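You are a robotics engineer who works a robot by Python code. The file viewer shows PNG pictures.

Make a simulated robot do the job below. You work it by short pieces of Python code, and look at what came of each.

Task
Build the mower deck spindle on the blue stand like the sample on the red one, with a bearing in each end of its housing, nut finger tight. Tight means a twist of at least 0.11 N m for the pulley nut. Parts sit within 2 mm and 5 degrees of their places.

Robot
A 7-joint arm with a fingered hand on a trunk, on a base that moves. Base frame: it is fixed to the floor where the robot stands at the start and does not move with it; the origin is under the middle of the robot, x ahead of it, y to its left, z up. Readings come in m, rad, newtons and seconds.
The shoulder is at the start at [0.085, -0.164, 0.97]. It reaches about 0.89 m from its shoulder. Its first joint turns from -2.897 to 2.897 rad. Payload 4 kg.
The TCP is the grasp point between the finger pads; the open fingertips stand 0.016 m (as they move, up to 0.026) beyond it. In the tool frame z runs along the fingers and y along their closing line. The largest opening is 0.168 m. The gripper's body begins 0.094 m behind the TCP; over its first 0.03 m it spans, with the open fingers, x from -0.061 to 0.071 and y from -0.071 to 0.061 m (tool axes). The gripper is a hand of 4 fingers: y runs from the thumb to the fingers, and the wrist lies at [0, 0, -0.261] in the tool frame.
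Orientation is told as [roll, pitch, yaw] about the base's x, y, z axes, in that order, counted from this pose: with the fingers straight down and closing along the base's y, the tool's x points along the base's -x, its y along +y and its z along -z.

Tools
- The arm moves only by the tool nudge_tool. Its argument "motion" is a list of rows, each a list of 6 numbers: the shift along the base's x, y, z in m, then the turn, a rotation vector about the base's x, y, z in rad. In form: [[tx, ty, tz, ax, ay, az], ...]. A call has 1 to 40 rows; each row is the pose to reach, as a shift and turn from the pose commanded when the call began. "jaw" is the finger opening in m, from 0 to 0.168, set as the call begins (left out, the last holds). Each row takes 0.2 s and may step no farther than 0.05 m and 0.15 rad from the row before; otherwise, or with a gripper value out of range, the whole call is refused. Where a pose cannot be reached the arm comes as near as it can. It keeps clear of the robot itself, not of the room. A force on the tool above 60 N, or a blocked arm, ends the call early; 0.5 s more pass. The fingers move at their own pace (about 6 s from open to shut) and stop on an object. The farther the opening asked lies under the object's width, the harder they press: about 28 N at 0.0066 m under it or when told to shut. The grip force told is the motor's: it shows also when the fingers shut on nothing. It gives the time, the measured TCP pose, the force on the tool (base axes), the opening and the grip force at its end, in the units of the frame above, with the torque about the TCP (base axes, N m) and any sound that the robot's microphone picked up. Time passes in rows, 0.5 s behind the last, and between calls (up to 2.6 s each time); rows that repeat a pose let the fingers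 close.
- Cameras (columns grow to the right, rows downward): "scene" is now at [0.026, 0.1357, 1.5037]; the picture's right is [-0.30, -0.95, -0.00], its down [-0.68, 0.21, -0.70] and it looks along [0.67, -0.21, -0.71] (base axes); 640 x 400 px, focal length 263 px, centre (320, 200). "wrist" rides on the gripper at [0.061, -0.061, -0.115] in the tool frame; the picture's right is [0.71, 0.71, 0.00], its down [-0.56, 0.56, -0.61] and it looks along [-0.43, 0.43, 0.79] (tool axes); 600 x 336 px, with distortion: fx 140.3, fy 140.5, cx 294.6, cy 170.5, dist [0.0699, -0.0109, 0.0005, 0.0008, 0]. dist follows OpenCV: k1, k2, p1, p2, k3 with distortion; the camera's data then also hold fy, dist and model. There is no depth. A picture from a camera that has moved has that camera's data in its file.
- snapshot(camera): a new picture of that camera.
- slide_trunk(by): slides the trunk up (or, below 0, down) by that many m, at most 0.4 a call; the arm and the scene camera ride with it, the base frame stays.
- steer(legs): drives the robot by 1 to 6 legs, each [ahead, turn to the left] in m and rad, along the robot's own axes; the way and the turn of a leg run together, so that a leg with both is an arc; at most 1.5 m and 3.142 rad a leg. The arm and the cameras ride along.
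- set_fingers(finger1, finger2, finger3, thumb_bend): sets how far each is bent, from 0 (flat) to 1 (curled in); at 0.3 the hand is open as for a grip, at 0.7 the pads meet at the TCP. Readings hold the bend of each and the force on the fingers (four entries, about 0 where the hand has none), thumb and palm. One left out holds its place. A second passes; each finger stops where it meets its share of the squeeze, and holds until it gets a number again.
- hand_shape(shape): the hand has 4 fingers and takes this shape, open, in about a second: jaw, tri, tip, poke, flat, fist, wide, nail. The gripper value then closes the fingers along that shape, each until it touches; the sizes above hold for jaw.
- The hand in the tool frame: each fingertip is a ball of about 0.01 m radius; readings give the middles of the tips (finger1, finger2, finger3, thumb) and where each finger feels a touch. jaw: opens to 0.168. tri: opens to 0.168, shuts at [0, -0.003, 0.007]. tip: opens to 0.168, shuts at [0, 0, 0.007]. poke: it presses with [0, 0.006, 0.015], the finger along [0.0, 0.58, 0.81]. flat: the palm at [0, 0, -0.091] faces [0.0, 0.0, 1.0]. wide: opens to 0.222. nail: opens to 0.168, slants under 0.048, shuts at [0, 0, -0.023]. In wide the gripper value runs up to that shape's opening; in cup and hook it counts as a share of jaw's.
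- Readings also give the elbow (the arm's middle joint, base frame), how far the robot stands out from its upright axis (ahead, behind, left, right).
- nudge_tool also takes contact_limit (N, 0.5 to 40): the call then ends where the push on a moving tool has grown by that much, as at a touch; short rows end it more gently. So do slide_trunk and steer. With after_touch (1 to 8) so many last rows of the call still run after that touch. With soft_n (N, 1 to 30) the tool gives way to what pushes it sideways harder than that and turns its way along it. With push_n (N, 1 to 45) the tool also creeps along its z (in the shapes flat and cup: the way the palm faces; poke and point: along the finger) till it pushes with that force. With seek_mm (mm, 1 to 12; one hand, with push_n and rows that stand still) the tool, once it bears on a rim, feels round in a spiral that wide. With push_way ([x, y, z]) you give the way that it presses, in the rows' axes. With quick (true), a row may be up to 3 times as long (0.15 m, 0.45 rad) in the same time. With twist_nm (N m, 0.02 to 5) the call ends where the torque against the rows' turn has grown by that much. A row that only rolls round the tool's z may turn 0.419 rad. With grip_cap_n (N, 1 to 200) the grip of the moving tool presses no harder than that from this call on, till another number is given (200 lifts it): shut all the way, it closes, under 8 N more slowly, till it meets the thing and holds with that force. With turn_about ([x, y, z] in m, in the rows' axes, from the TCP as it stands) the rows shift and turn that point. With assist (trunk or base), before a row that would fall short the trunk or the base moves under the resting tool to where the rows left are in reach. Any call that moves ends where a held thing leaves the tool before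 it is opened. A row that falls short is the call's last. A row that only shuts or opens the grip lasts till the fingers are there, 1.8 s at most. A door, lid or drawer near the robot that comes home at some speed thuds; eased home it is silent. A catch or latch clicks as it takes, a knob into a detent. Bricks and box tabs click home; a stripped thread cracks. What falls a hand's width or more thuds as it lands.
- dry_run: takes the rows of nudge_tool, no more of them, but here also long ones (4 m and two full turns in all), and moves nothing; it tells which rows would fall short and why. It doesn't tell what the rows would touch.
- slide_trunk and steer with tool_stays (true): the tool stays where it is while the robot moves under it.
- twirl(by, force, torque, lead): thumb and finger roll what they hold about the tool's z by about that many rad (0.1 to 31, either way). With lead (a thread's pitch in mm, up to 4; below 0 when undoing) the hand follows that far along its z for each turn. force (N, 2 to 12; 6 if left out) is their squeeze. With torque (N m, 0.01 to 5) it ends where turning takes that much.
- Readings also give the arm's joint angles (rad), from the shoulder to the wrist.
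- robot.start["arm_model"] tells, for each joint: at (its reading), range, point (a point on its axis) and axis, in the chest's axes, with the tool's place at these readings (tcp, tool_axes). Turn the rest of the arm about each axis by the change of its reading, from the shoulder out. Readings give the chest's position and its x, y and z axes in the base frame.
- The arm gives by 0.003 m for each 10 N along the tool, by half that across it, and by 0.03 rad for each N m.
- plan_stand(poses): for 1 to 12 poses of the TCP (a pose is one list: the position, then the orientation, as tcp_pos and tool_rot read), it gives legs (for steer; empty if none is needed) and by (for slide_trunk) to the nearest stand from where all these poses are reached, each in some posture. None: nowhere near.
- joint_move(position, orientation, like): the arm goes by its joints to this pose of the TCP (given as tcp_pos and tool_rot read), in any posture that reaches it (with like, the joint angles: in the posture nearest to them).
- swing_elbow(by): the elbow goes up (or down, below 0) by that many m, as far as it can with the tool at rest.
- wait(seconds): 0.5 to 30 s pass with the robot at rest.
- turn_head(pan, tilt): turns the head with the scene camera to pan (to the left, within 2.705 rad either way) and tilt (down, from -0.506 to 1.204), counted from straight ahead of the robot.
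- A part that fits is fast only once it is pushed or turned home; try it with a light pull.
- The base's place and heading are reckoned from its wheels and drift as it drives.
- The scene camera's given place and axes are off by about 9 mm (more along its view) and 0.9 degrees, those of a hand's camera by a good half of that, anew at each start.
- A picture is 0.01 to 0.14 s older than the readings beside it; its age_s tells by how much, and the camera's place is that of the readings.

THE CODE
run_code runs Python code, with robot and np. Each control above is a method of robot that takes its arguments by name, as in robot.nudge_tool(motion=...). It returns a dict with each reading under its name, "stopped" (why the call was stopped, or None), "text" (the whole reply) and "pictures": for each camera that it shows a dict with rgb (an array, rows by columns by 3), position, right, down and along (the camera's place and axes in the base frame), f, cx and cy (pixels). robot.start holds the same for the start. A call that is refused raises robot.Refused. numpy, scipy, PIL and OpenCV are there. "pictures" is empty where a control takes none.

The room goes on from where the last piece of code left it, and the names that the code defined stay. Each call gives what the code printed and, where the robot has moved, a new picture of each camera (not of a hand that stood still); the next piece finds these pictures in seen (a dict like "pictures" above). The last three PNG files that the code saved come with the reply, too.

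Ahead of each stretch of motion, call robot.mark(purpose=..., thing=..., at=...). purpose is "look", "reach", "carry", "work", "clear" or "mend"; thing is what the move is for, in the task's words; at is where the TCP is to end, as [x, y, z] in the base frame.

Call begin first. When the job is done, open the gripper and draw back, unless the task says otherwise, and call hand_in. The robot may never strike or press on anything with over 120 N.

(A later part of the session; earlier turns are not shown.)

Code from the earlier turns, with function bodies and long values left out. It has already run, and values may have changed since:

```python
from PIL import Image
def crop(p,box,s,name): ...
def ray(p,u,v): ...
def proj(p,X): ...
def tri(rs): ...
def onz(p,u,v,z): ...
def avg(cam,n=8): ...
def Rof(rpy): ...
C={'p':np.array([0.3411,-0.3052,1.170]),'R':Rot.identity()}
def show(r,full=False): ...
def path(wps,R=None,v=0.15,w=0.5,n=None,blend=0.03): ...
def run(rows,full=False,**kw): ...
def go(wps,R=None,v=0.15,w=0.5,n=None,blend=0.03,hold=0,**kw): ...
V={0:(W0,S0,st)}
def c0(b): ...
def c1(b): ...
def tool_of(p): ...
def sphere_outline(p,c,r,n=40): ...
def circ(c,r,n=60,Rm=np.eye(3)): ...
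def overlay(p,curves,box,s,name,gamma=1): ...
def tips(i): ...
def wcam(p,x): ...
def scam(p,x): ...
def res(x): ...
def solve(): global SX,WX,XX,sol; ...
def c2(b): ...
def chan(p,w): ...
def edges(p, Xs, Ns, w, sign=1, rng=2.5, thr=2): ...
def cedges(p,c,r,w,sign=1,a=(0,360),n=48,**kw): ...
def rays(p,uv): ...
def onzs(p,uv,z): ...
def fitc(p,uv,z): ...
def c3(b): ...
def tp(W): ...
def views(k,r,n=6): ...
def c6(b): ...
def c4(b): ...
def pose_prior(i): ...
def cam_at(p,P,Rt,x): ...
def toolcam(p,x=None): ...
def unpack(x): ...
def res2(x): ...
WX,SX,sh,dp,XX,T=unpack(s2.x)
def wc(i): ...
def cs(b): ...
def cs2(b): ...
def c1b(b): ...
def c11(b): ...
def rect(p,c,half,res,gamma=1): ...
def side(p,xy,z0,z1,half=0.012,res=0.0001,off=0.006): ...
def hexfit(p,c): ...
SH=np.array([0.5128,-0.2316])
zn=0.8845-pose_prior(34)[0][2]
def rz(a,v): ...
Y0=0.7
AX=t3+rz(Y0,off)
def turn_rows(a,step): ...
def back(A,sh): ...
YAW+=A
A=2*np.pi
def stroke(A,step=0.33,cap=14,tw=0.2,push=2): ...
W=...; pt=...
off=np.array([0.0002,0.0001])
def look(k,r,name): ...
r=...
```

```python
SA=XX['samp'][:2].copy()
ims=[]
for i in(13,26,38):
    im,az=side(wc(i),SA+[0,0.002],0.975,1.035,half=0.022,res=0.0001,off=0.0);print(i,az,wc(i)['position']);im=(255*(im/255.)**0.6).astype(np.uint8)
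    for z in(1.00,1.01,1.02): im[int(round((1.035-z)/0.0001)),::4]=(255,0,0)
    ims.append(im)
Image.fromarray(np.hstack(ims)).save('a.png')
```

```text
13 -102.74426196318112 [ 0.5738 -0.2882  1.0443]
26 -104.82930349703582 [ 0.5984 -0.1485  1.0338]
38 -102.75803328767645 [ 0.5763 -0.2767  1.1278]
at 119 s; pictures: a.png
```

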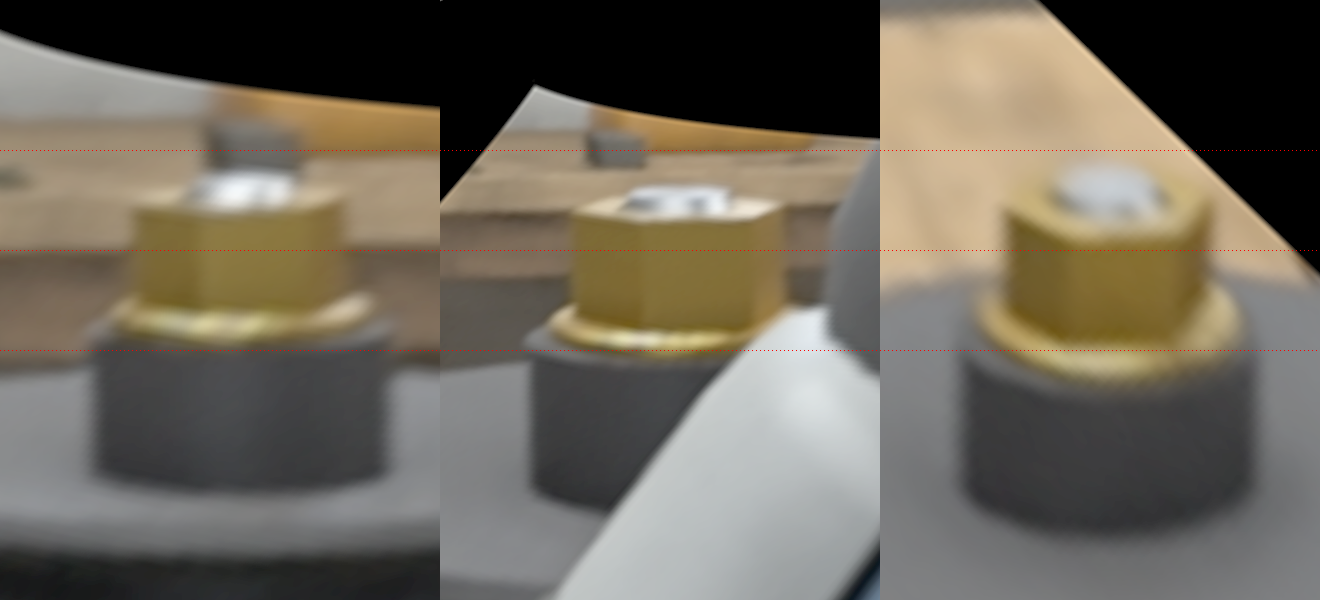

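```python
r=stroke(A,push=1);look(44,r,'b.png')
if not r['stopped']:
    r=back(np.radians(300),[0,0,0.0018]);YAW=Y0-np.radians(60);look(45,r,'a.png')
    crop(V[45][1],(360,150,420,215),14,'c.png')
```

```text
{'stopped': None, 't': 125.6, 'tcp_pos': [0.513, -0.2321, 1.018], 'tool_rot': [0.002, 0.0, 0.699], 'contact_force': [1.7, 0.7, -0.5], 'wrist_torque': [-0.01, -0.01, 0.0], 'opening': 0.0164, 'grasp_force': 14.5, 'finger forces': [13.1, 14.2, 12.5, 0.0, 15.2, 0.0], 'fingertips': [[0.0171, 0.0002, 0.0053], [-0.0004, 0.0171, 0.0065], [-0.0159, 0.0, 0.0052], [-0.0001, -0.0178, 0.006]], 'joint angles': [1.279, -1.279, 0.613, 0.96, 1.381, 1.573, 2.634], 'chest position': [-0.001, -0.0006, 1.0505]}
{'touch': [[0.0108, -0.0018, 0.0055], [-0.0021, 0.0101, 0.0075], [-0.0101, 0.0021, 0.0066], [0.0023, -0.0103, 0.0067]], "joints allow a turn about the tool's z of": [0.349, -6.283]}
true [ 0.5144 -0.2297  1.0202] [ 0.0048 -0.0033  0.6991]
{'stopped': None, 't': 129.7, 'tcp_pos': [0.5129, -0.2323, 1.021], 'tool_rot': [-0.003, -0.002, -0.341], 'contact_force': [0.5, 0.3, 0.7], 'wrist_torque': [0.04, 0.02, 0.01], 'opening': 0.0332, 'grasp_force': 0.0, 'finger forces': [0.0, 0.1, 0.0, 0.0, 0.1, 0.0], 'fingertips': [[0.0255, -0.0002, 0.0058], [0.0005, 0.0246, 0.0065], [-0.0246, -0.001, 0.0063], [0.0003, -0.026, 0.0062]], 'joint angles': [1.424, -1.117, 0.618, 0.951, -1.059, 1.573, -0.476], 'chest position': [-0.0008, -0.0, 1.053]}
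{"joints allow a turn about the tool's z of": [5.585, -2.793]}
true [ 0.5151 -0.2311  1.0212] [ 0.0001 -0.0045 -0.3443]
at 130 s; pictures: scene, wrist, b.png, a.png, c.png
```

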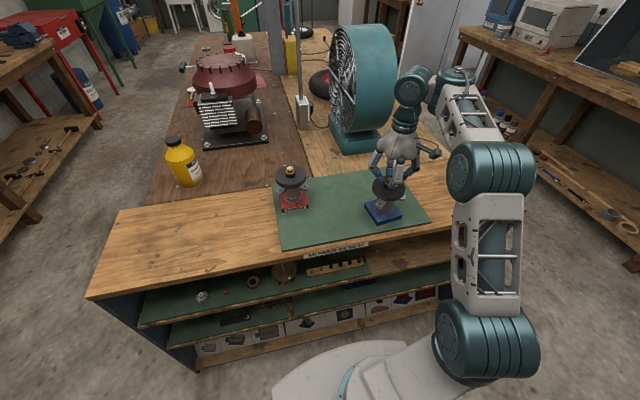

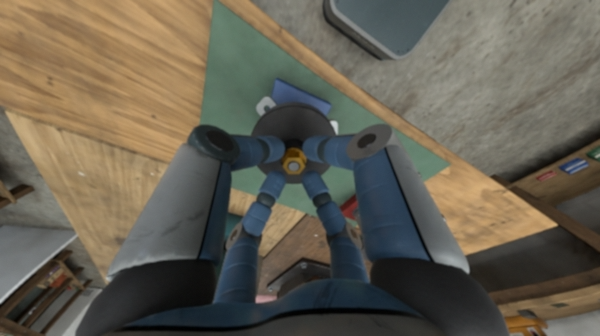

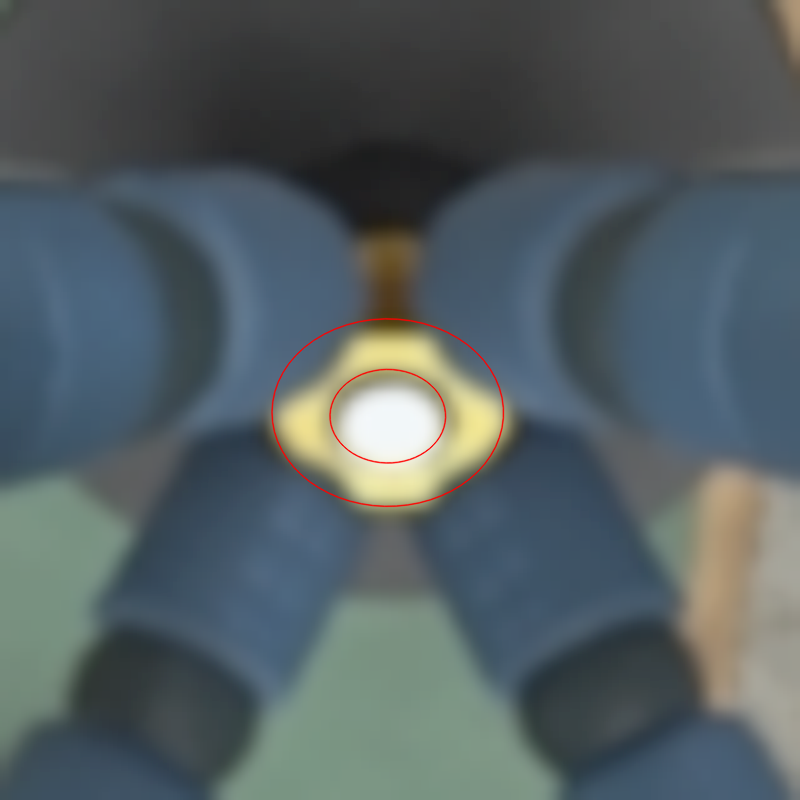

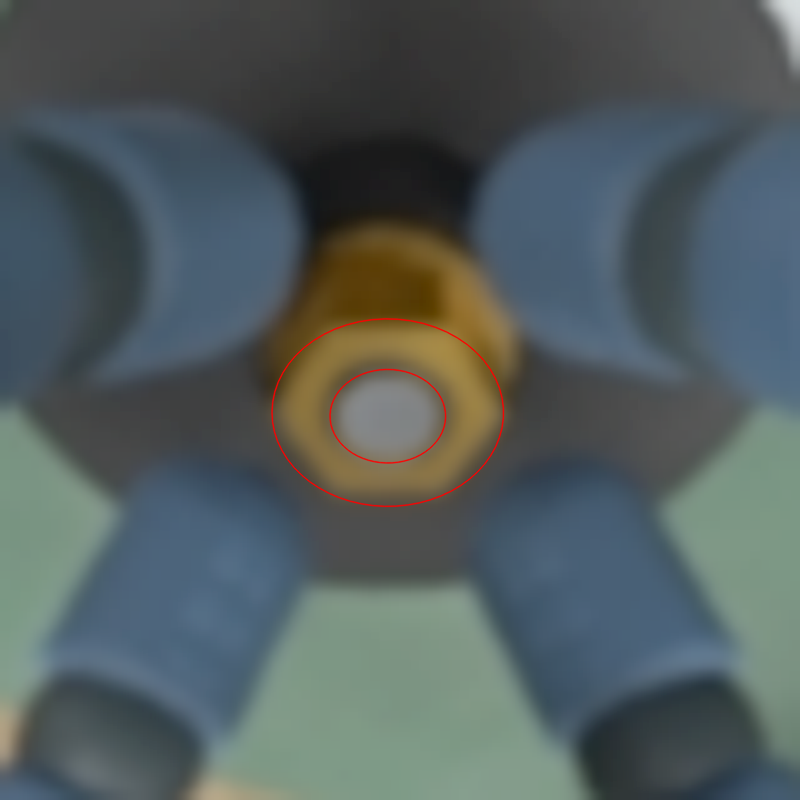

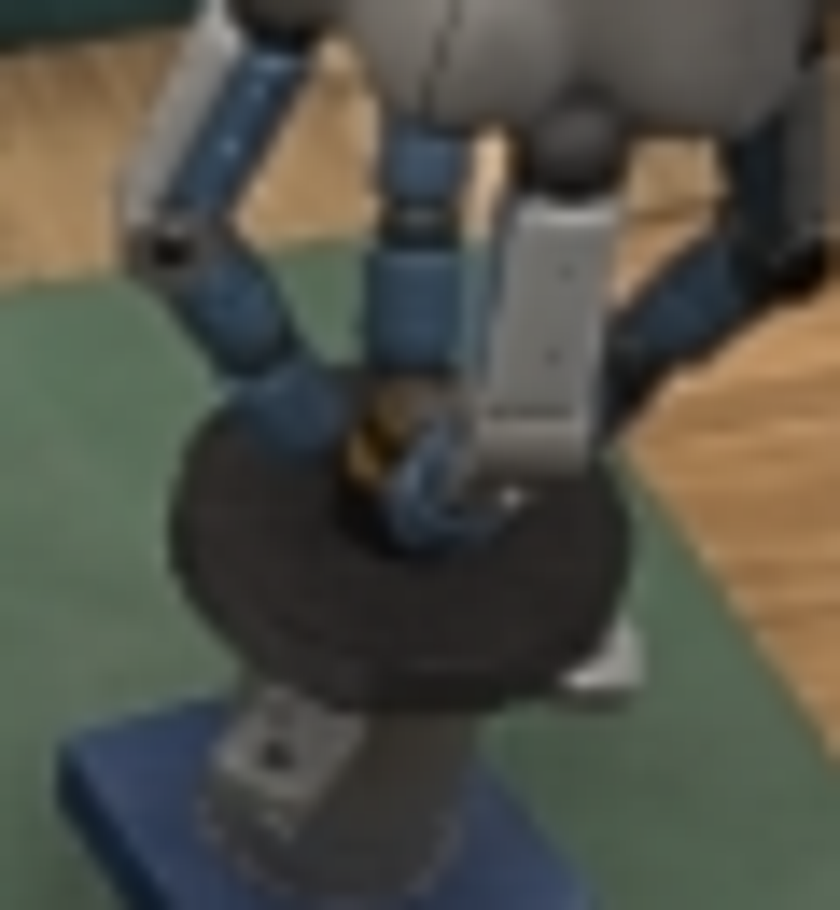

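```python
ang=np.arange(1,40)*0.125
r=robot.nudge_tool(motion=[[0.]*6]+[[0.,0.,float(-0.00175*a/2/np.pi),0.,0.,float(-a)] for a in ang],twist_nm=0.17,jaw=0.0,grip_cap_n=16)
show(r,True);look(46,r,'a.png');crop(V[46][1],(350,150,430,230),11,'c.png')
```

```text
t: 133.4
tcp_pos: [0.5131, -0.2335, 1.0198]
tool_rot: [-0.003, 0.002, -1.494]
contact_force: [-0.5, -0.3, 0.7]
wrist_torque: [0.03, 0.03, 0.17]
opening: 0.0189
grasp_force: 15.9
shape: jaw
bend: [0.67, 0.67, 0.67, 0.66]
finger forces: [13.2, 14.9, 13.0, 0.0, 16.7, 0.1]
fingertips: [[0.0175, 0.0, 0.006], [-0.0003, 0.0171, 0.005], [-0.016, -0.0006, 0.0053], [-0.0001, -0.0168, 0.0059]]
touch: [[0.0105, -0.0011, 0.0061], [-0.0022, 0.0109, 0.0053], [-0.01, 0.0005, 0.0045], [0.002, -0.0114, 0.0063]]
joint angles: [1.56, -1.323, 0.618, 0.956, -0.579, 1.571, 0.265]
elbow: [0.2383, -0.2105, 1.2461]
joints allow a turn about the tool's z of: [4.538, -4.014]
trunk travel left (down, up): [-0.537, 0.053]
robot x, y, heading: [-0.0, 0.0033, 0.0]
stands out: [0.583, 0.255, 0.267, 0.304]
chest position: [-0.0006, -0.0001, 1.053]
chest axes: [[1.0, 0.0, 0.0001], [0.0, 1.0, 0.0002], [-0.0001, -0.0002, 1.0]]
head pan, tilt: [-0.305, 0.789]
stopped in row 11: the torque grew by the amount asked; the commanded pose is now the measured one
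true [ 0.5131 -0.2315  1.0198] [-0.0021 -0.0003 -1.4942]
at 133 s; pictures: scene, wrist, a.png, c.png
```

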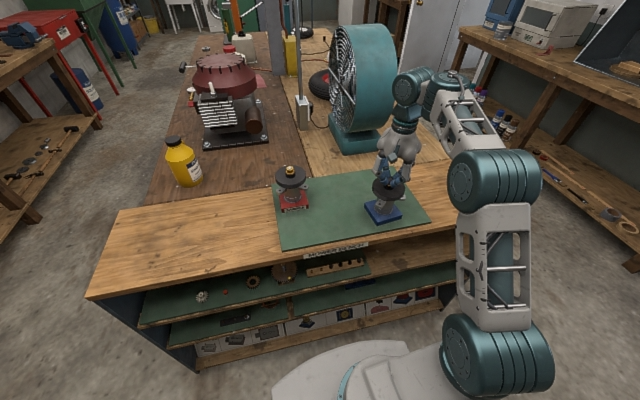

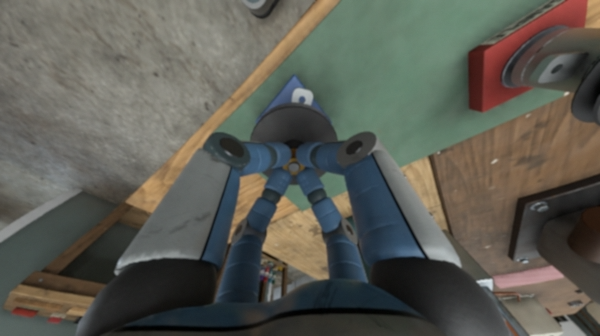

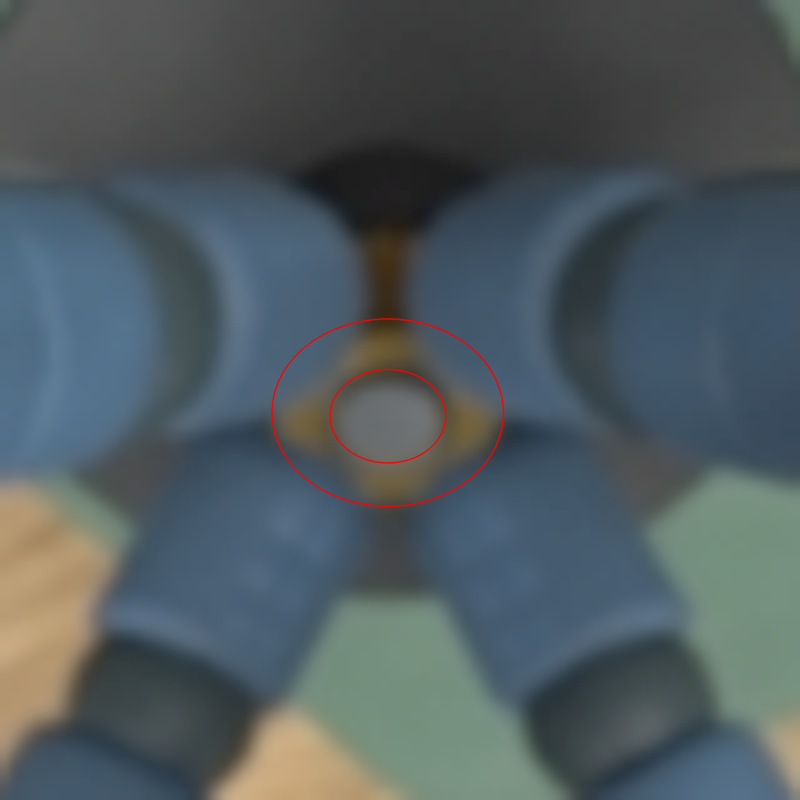

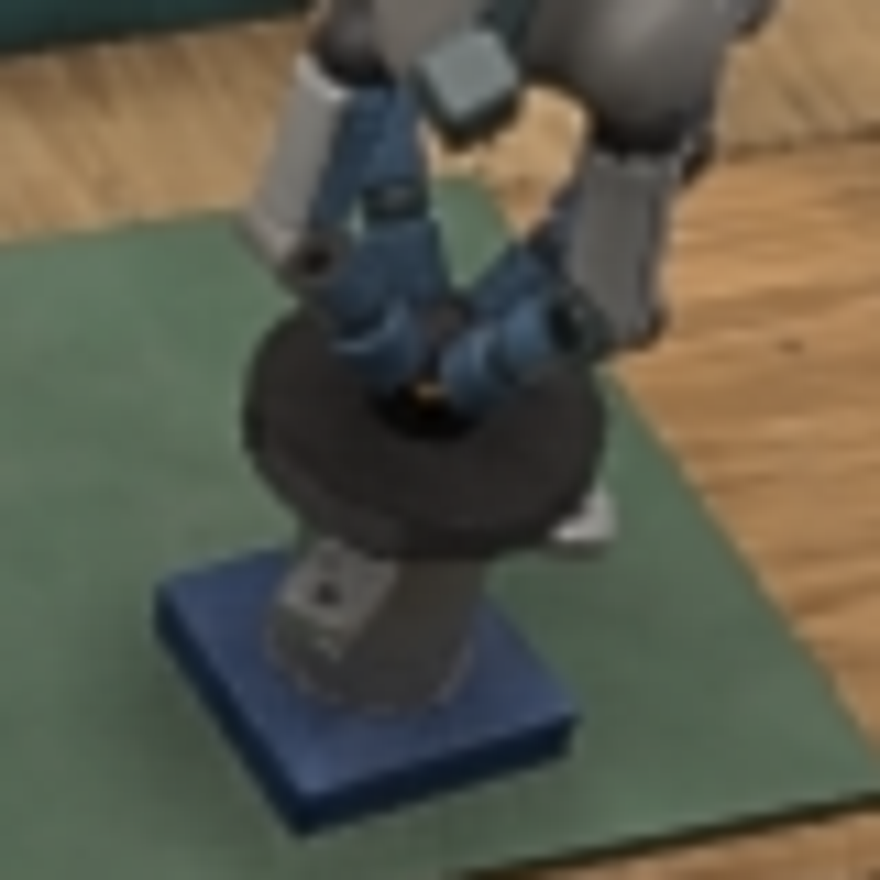

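```python
r=robot.nudge_tool(motion=[[0.,0.,0.,0.,0.,-a] for a in(0.02,0.04,0.06,0.08)],twist_nm=0.08)
show(r,True);look(47,r,'a.png')
```

```text
t: 134.6
tcp_pos: [0.513, -0.2335, 1.0198]
tool_rot: [-0.005, 0.002, -1.529]
contact_force: [-0.5, -1.0, 1.0]
wrist_torque: [0.02, 0.03, 0.24]
opening: 0.0189
grasp_force: 16.3
shape: jaw
bend: [0.67, 0.67, 0.67, 0.66]
finger forces: [13.1, 16.2, 12.0, 0.1, 17.7, 0.1]
fingertips: [[0.0175, 0.0, 0.006], [-0.0003, 0.0171, 0.005], [-0.016, -0.0006, 0.0053], [-0.0001, -0.0168, 0.0059]]
touch: [[0.0097, -0.0011, 0.0061], [-0.0007, 0.0114, 0.0047], [-0.0083, 0.0019, 0.0053], [0.0016, -0.0111, 0.0062]]
joint angles: [1.559, -1.323, 0.614, 0.962, -0.562, 1.571, 0.286]
elbow: [0.2383, -0.2105, 1.2461]
joints allow a turn about the tool's z of: [4.363, -4.014]
trunk travel left (down, up): [-0.537, 0.053]
robot x, y, heading: [-0.0, 0.0033, 0.0]
stands out: [0.583, 0.255, 0.267, 0.303]
chest position: [-0.0006, -0.0001, 1.053]
chest axes: [[1.0, 0.0001, 0.0], [-0.0001, 1.0, 0.0002], [0.0, -0.0002, 1.0]]
head pan, tilt: [-0.305, 0.789]
stopped in row 4: the torque grew by the amount asked; the commanded pose is now the measured one
true [ 0.5139 -0.2324  1.0199] [-0.0043  0.0009 -1.5288]
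at 135 s; pictures: scene, wrist, a.png
```

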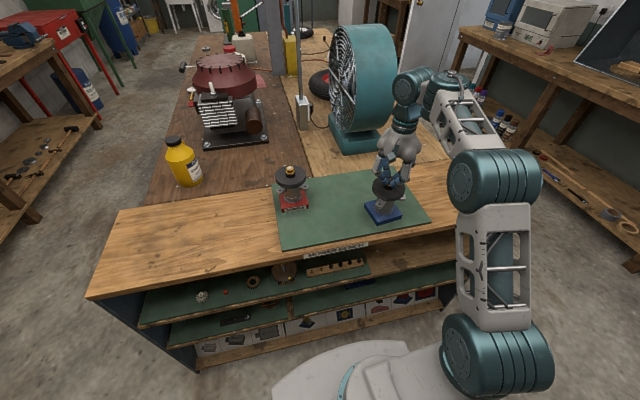

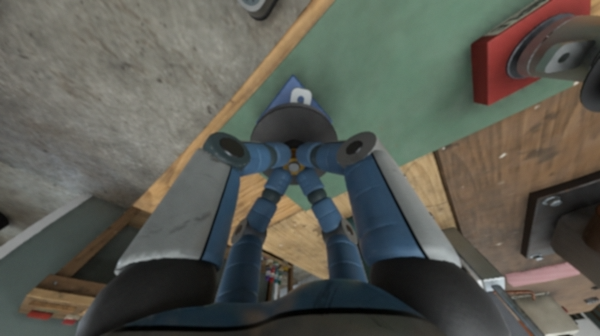

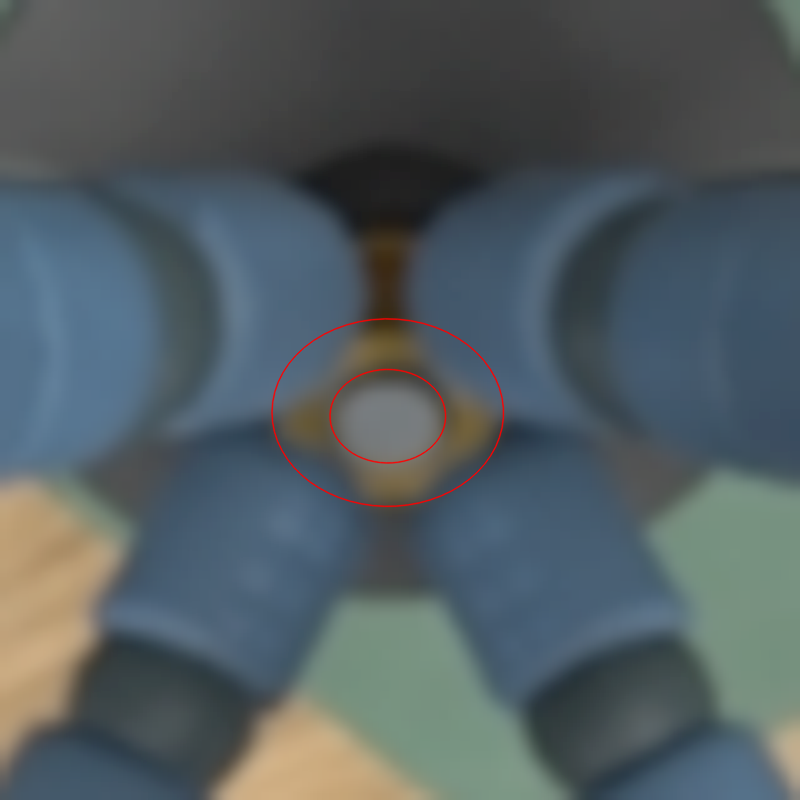

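```python
end=[0.41,-0.265,1.12]
robot.mark(purpose='clear',thing='pulley nut',at=end)
rows=[[0,0,z,0,0,0] for z in(0.0001,0.0003,0.001)]+path([[C['p'][0],C['p'][1],1.10],end],v=0.1,blend=0.04)
d=robot.dry_run(motion=rows)['text'];print(d);assert 'every row' in d
r=run(rows,jaw=0.09)
W,S=views(48,r);p=wc(48);sc=scam(S,SX)
def model(xy): return [circ([*xy,1.0016],0.015),circ([*xy,0.9895],0.046),circ([*xy,1.0143],0.011),circ([*xy,0.898],0.03)]
overlay(sc,[],(265,155,415,232),9,'a.png',0.75)
overlay(sc,model(SH)+model(SA),(265,155,415,232),9,'c.png',0.75)
u=proj(p,[SH[0],SH[1],0.96])[0].astype(int)
overlay(p,model(SH),(u[0]-50,u[1]-55,u[0]+50,u[1]+45),10,'b.png',0.75);
```

```text
every row is in reach
fingertips at the last pose, as now bent (base frame): [[0.409, -0.249, 1.114], [0.427, -0.265, 1.115], [0.41, -0.282, 1.115], [0.393, -0.266, 1.114]]
{'stopped': None, 't': 138.5, 'tcp_pos': [0.4089, -0.2665, 1.1206], 'tool_rot': [-0.005, 0.002, -1.532], 'contact_force': [-0.5, 0.8, -0.4], 'wrist_torque': [-0.01, 0.01, -0.02], 'opening': 0.0894, 'grasp_force': 0.0, 'finger forces': [0.1, 0.1, 0.0, 0.0, 0.0, 0.0], 'fingertips': [[0.0538, -0.0004, 0.0057], [-0.0004, 0.0539, 0.006], [-0.0544, 0.0001, 0.0062], [-0.0001, -0.0544, 0.0074]], 'joint angles': [0.85, -0.314, -0.141, 1.611, -0.005, 1.674, -0.569], 'chest position': [-0.0008, 0.0001, 1.053]}
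{"joints allow a turn about the tool's z of": [3.84, -2.618]}
cmd [ 0.41  -0.265  1.12 ] [-0.005  0.002 -1.529]
true [ 0.4106 -0.2657  1.1219] [-0.0012 -0.0016 -1.532 ]
at 139 s; pictures: scene, wrist, a.png, c.png, b.png
```

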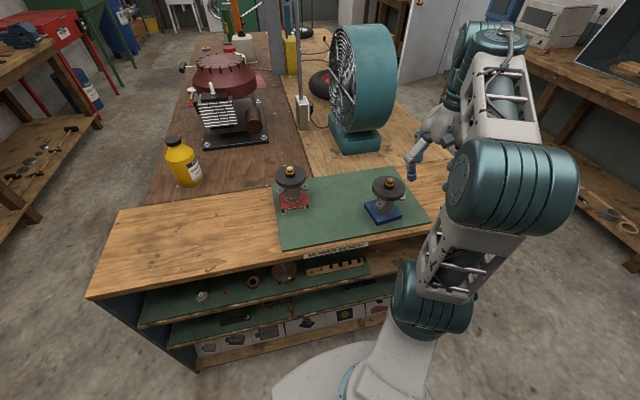

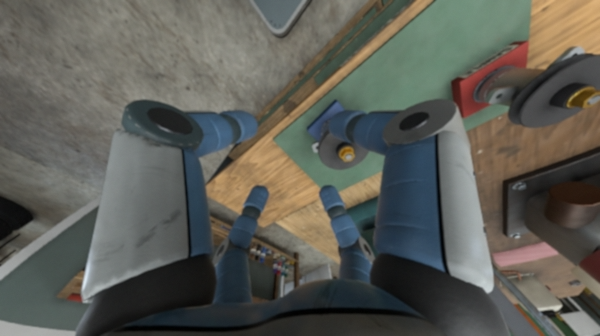

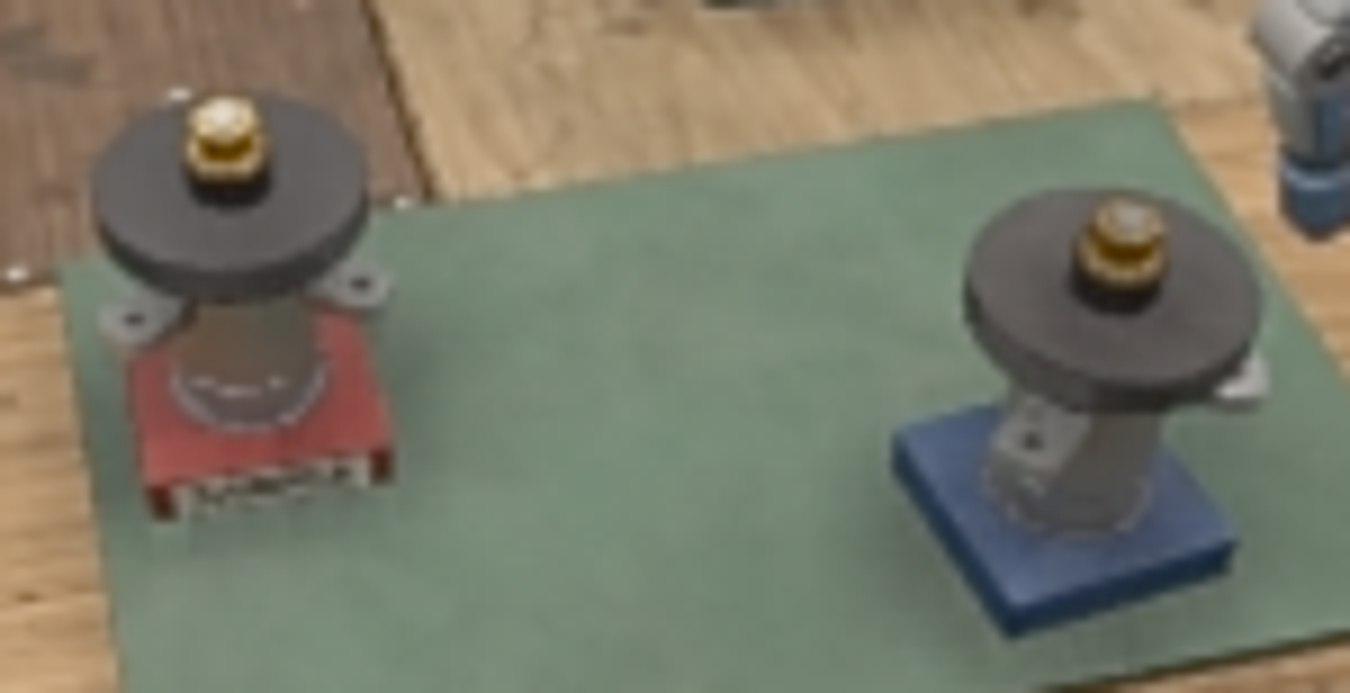

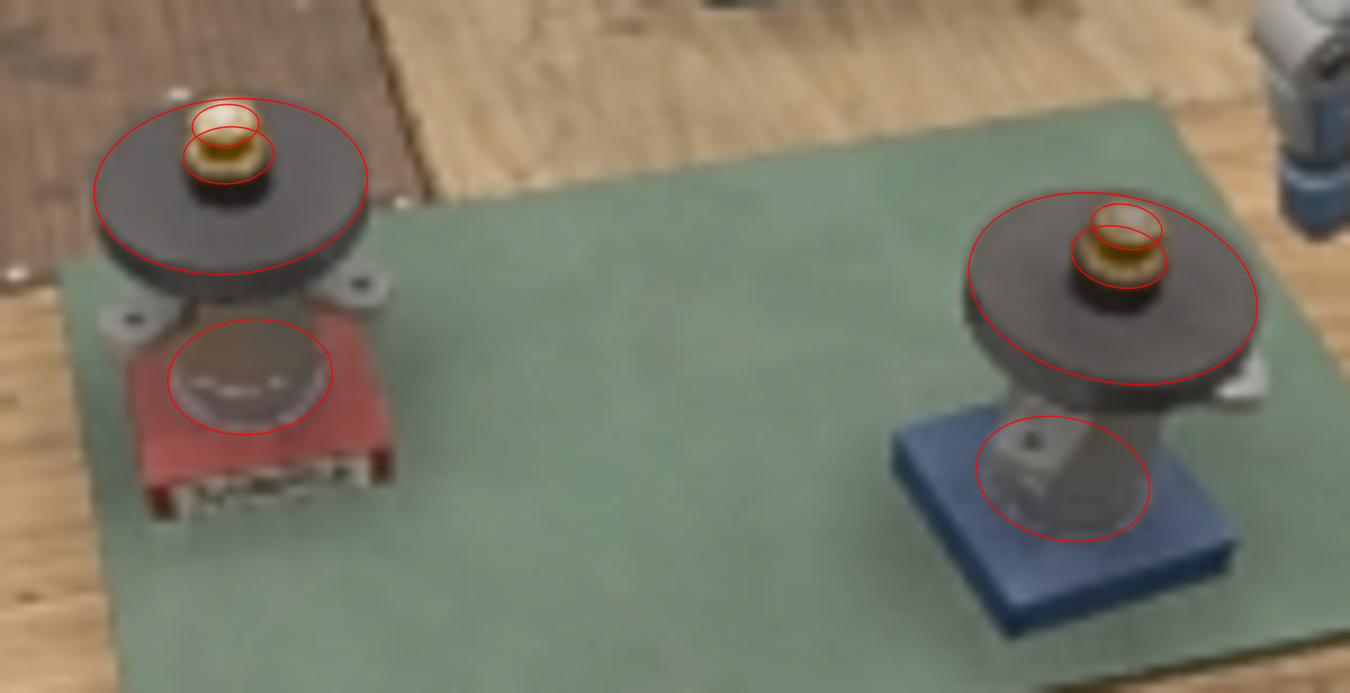

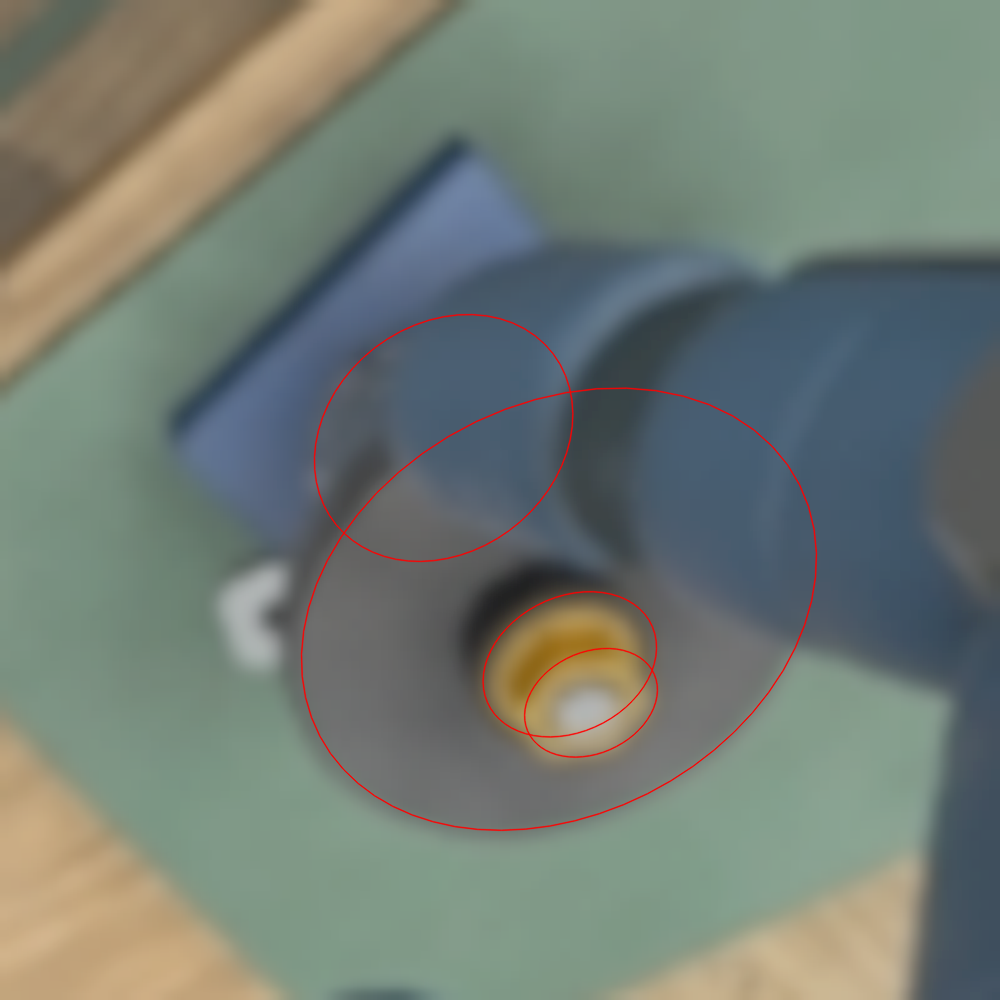

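Request:
hand_in()

```text
Handed in.
```

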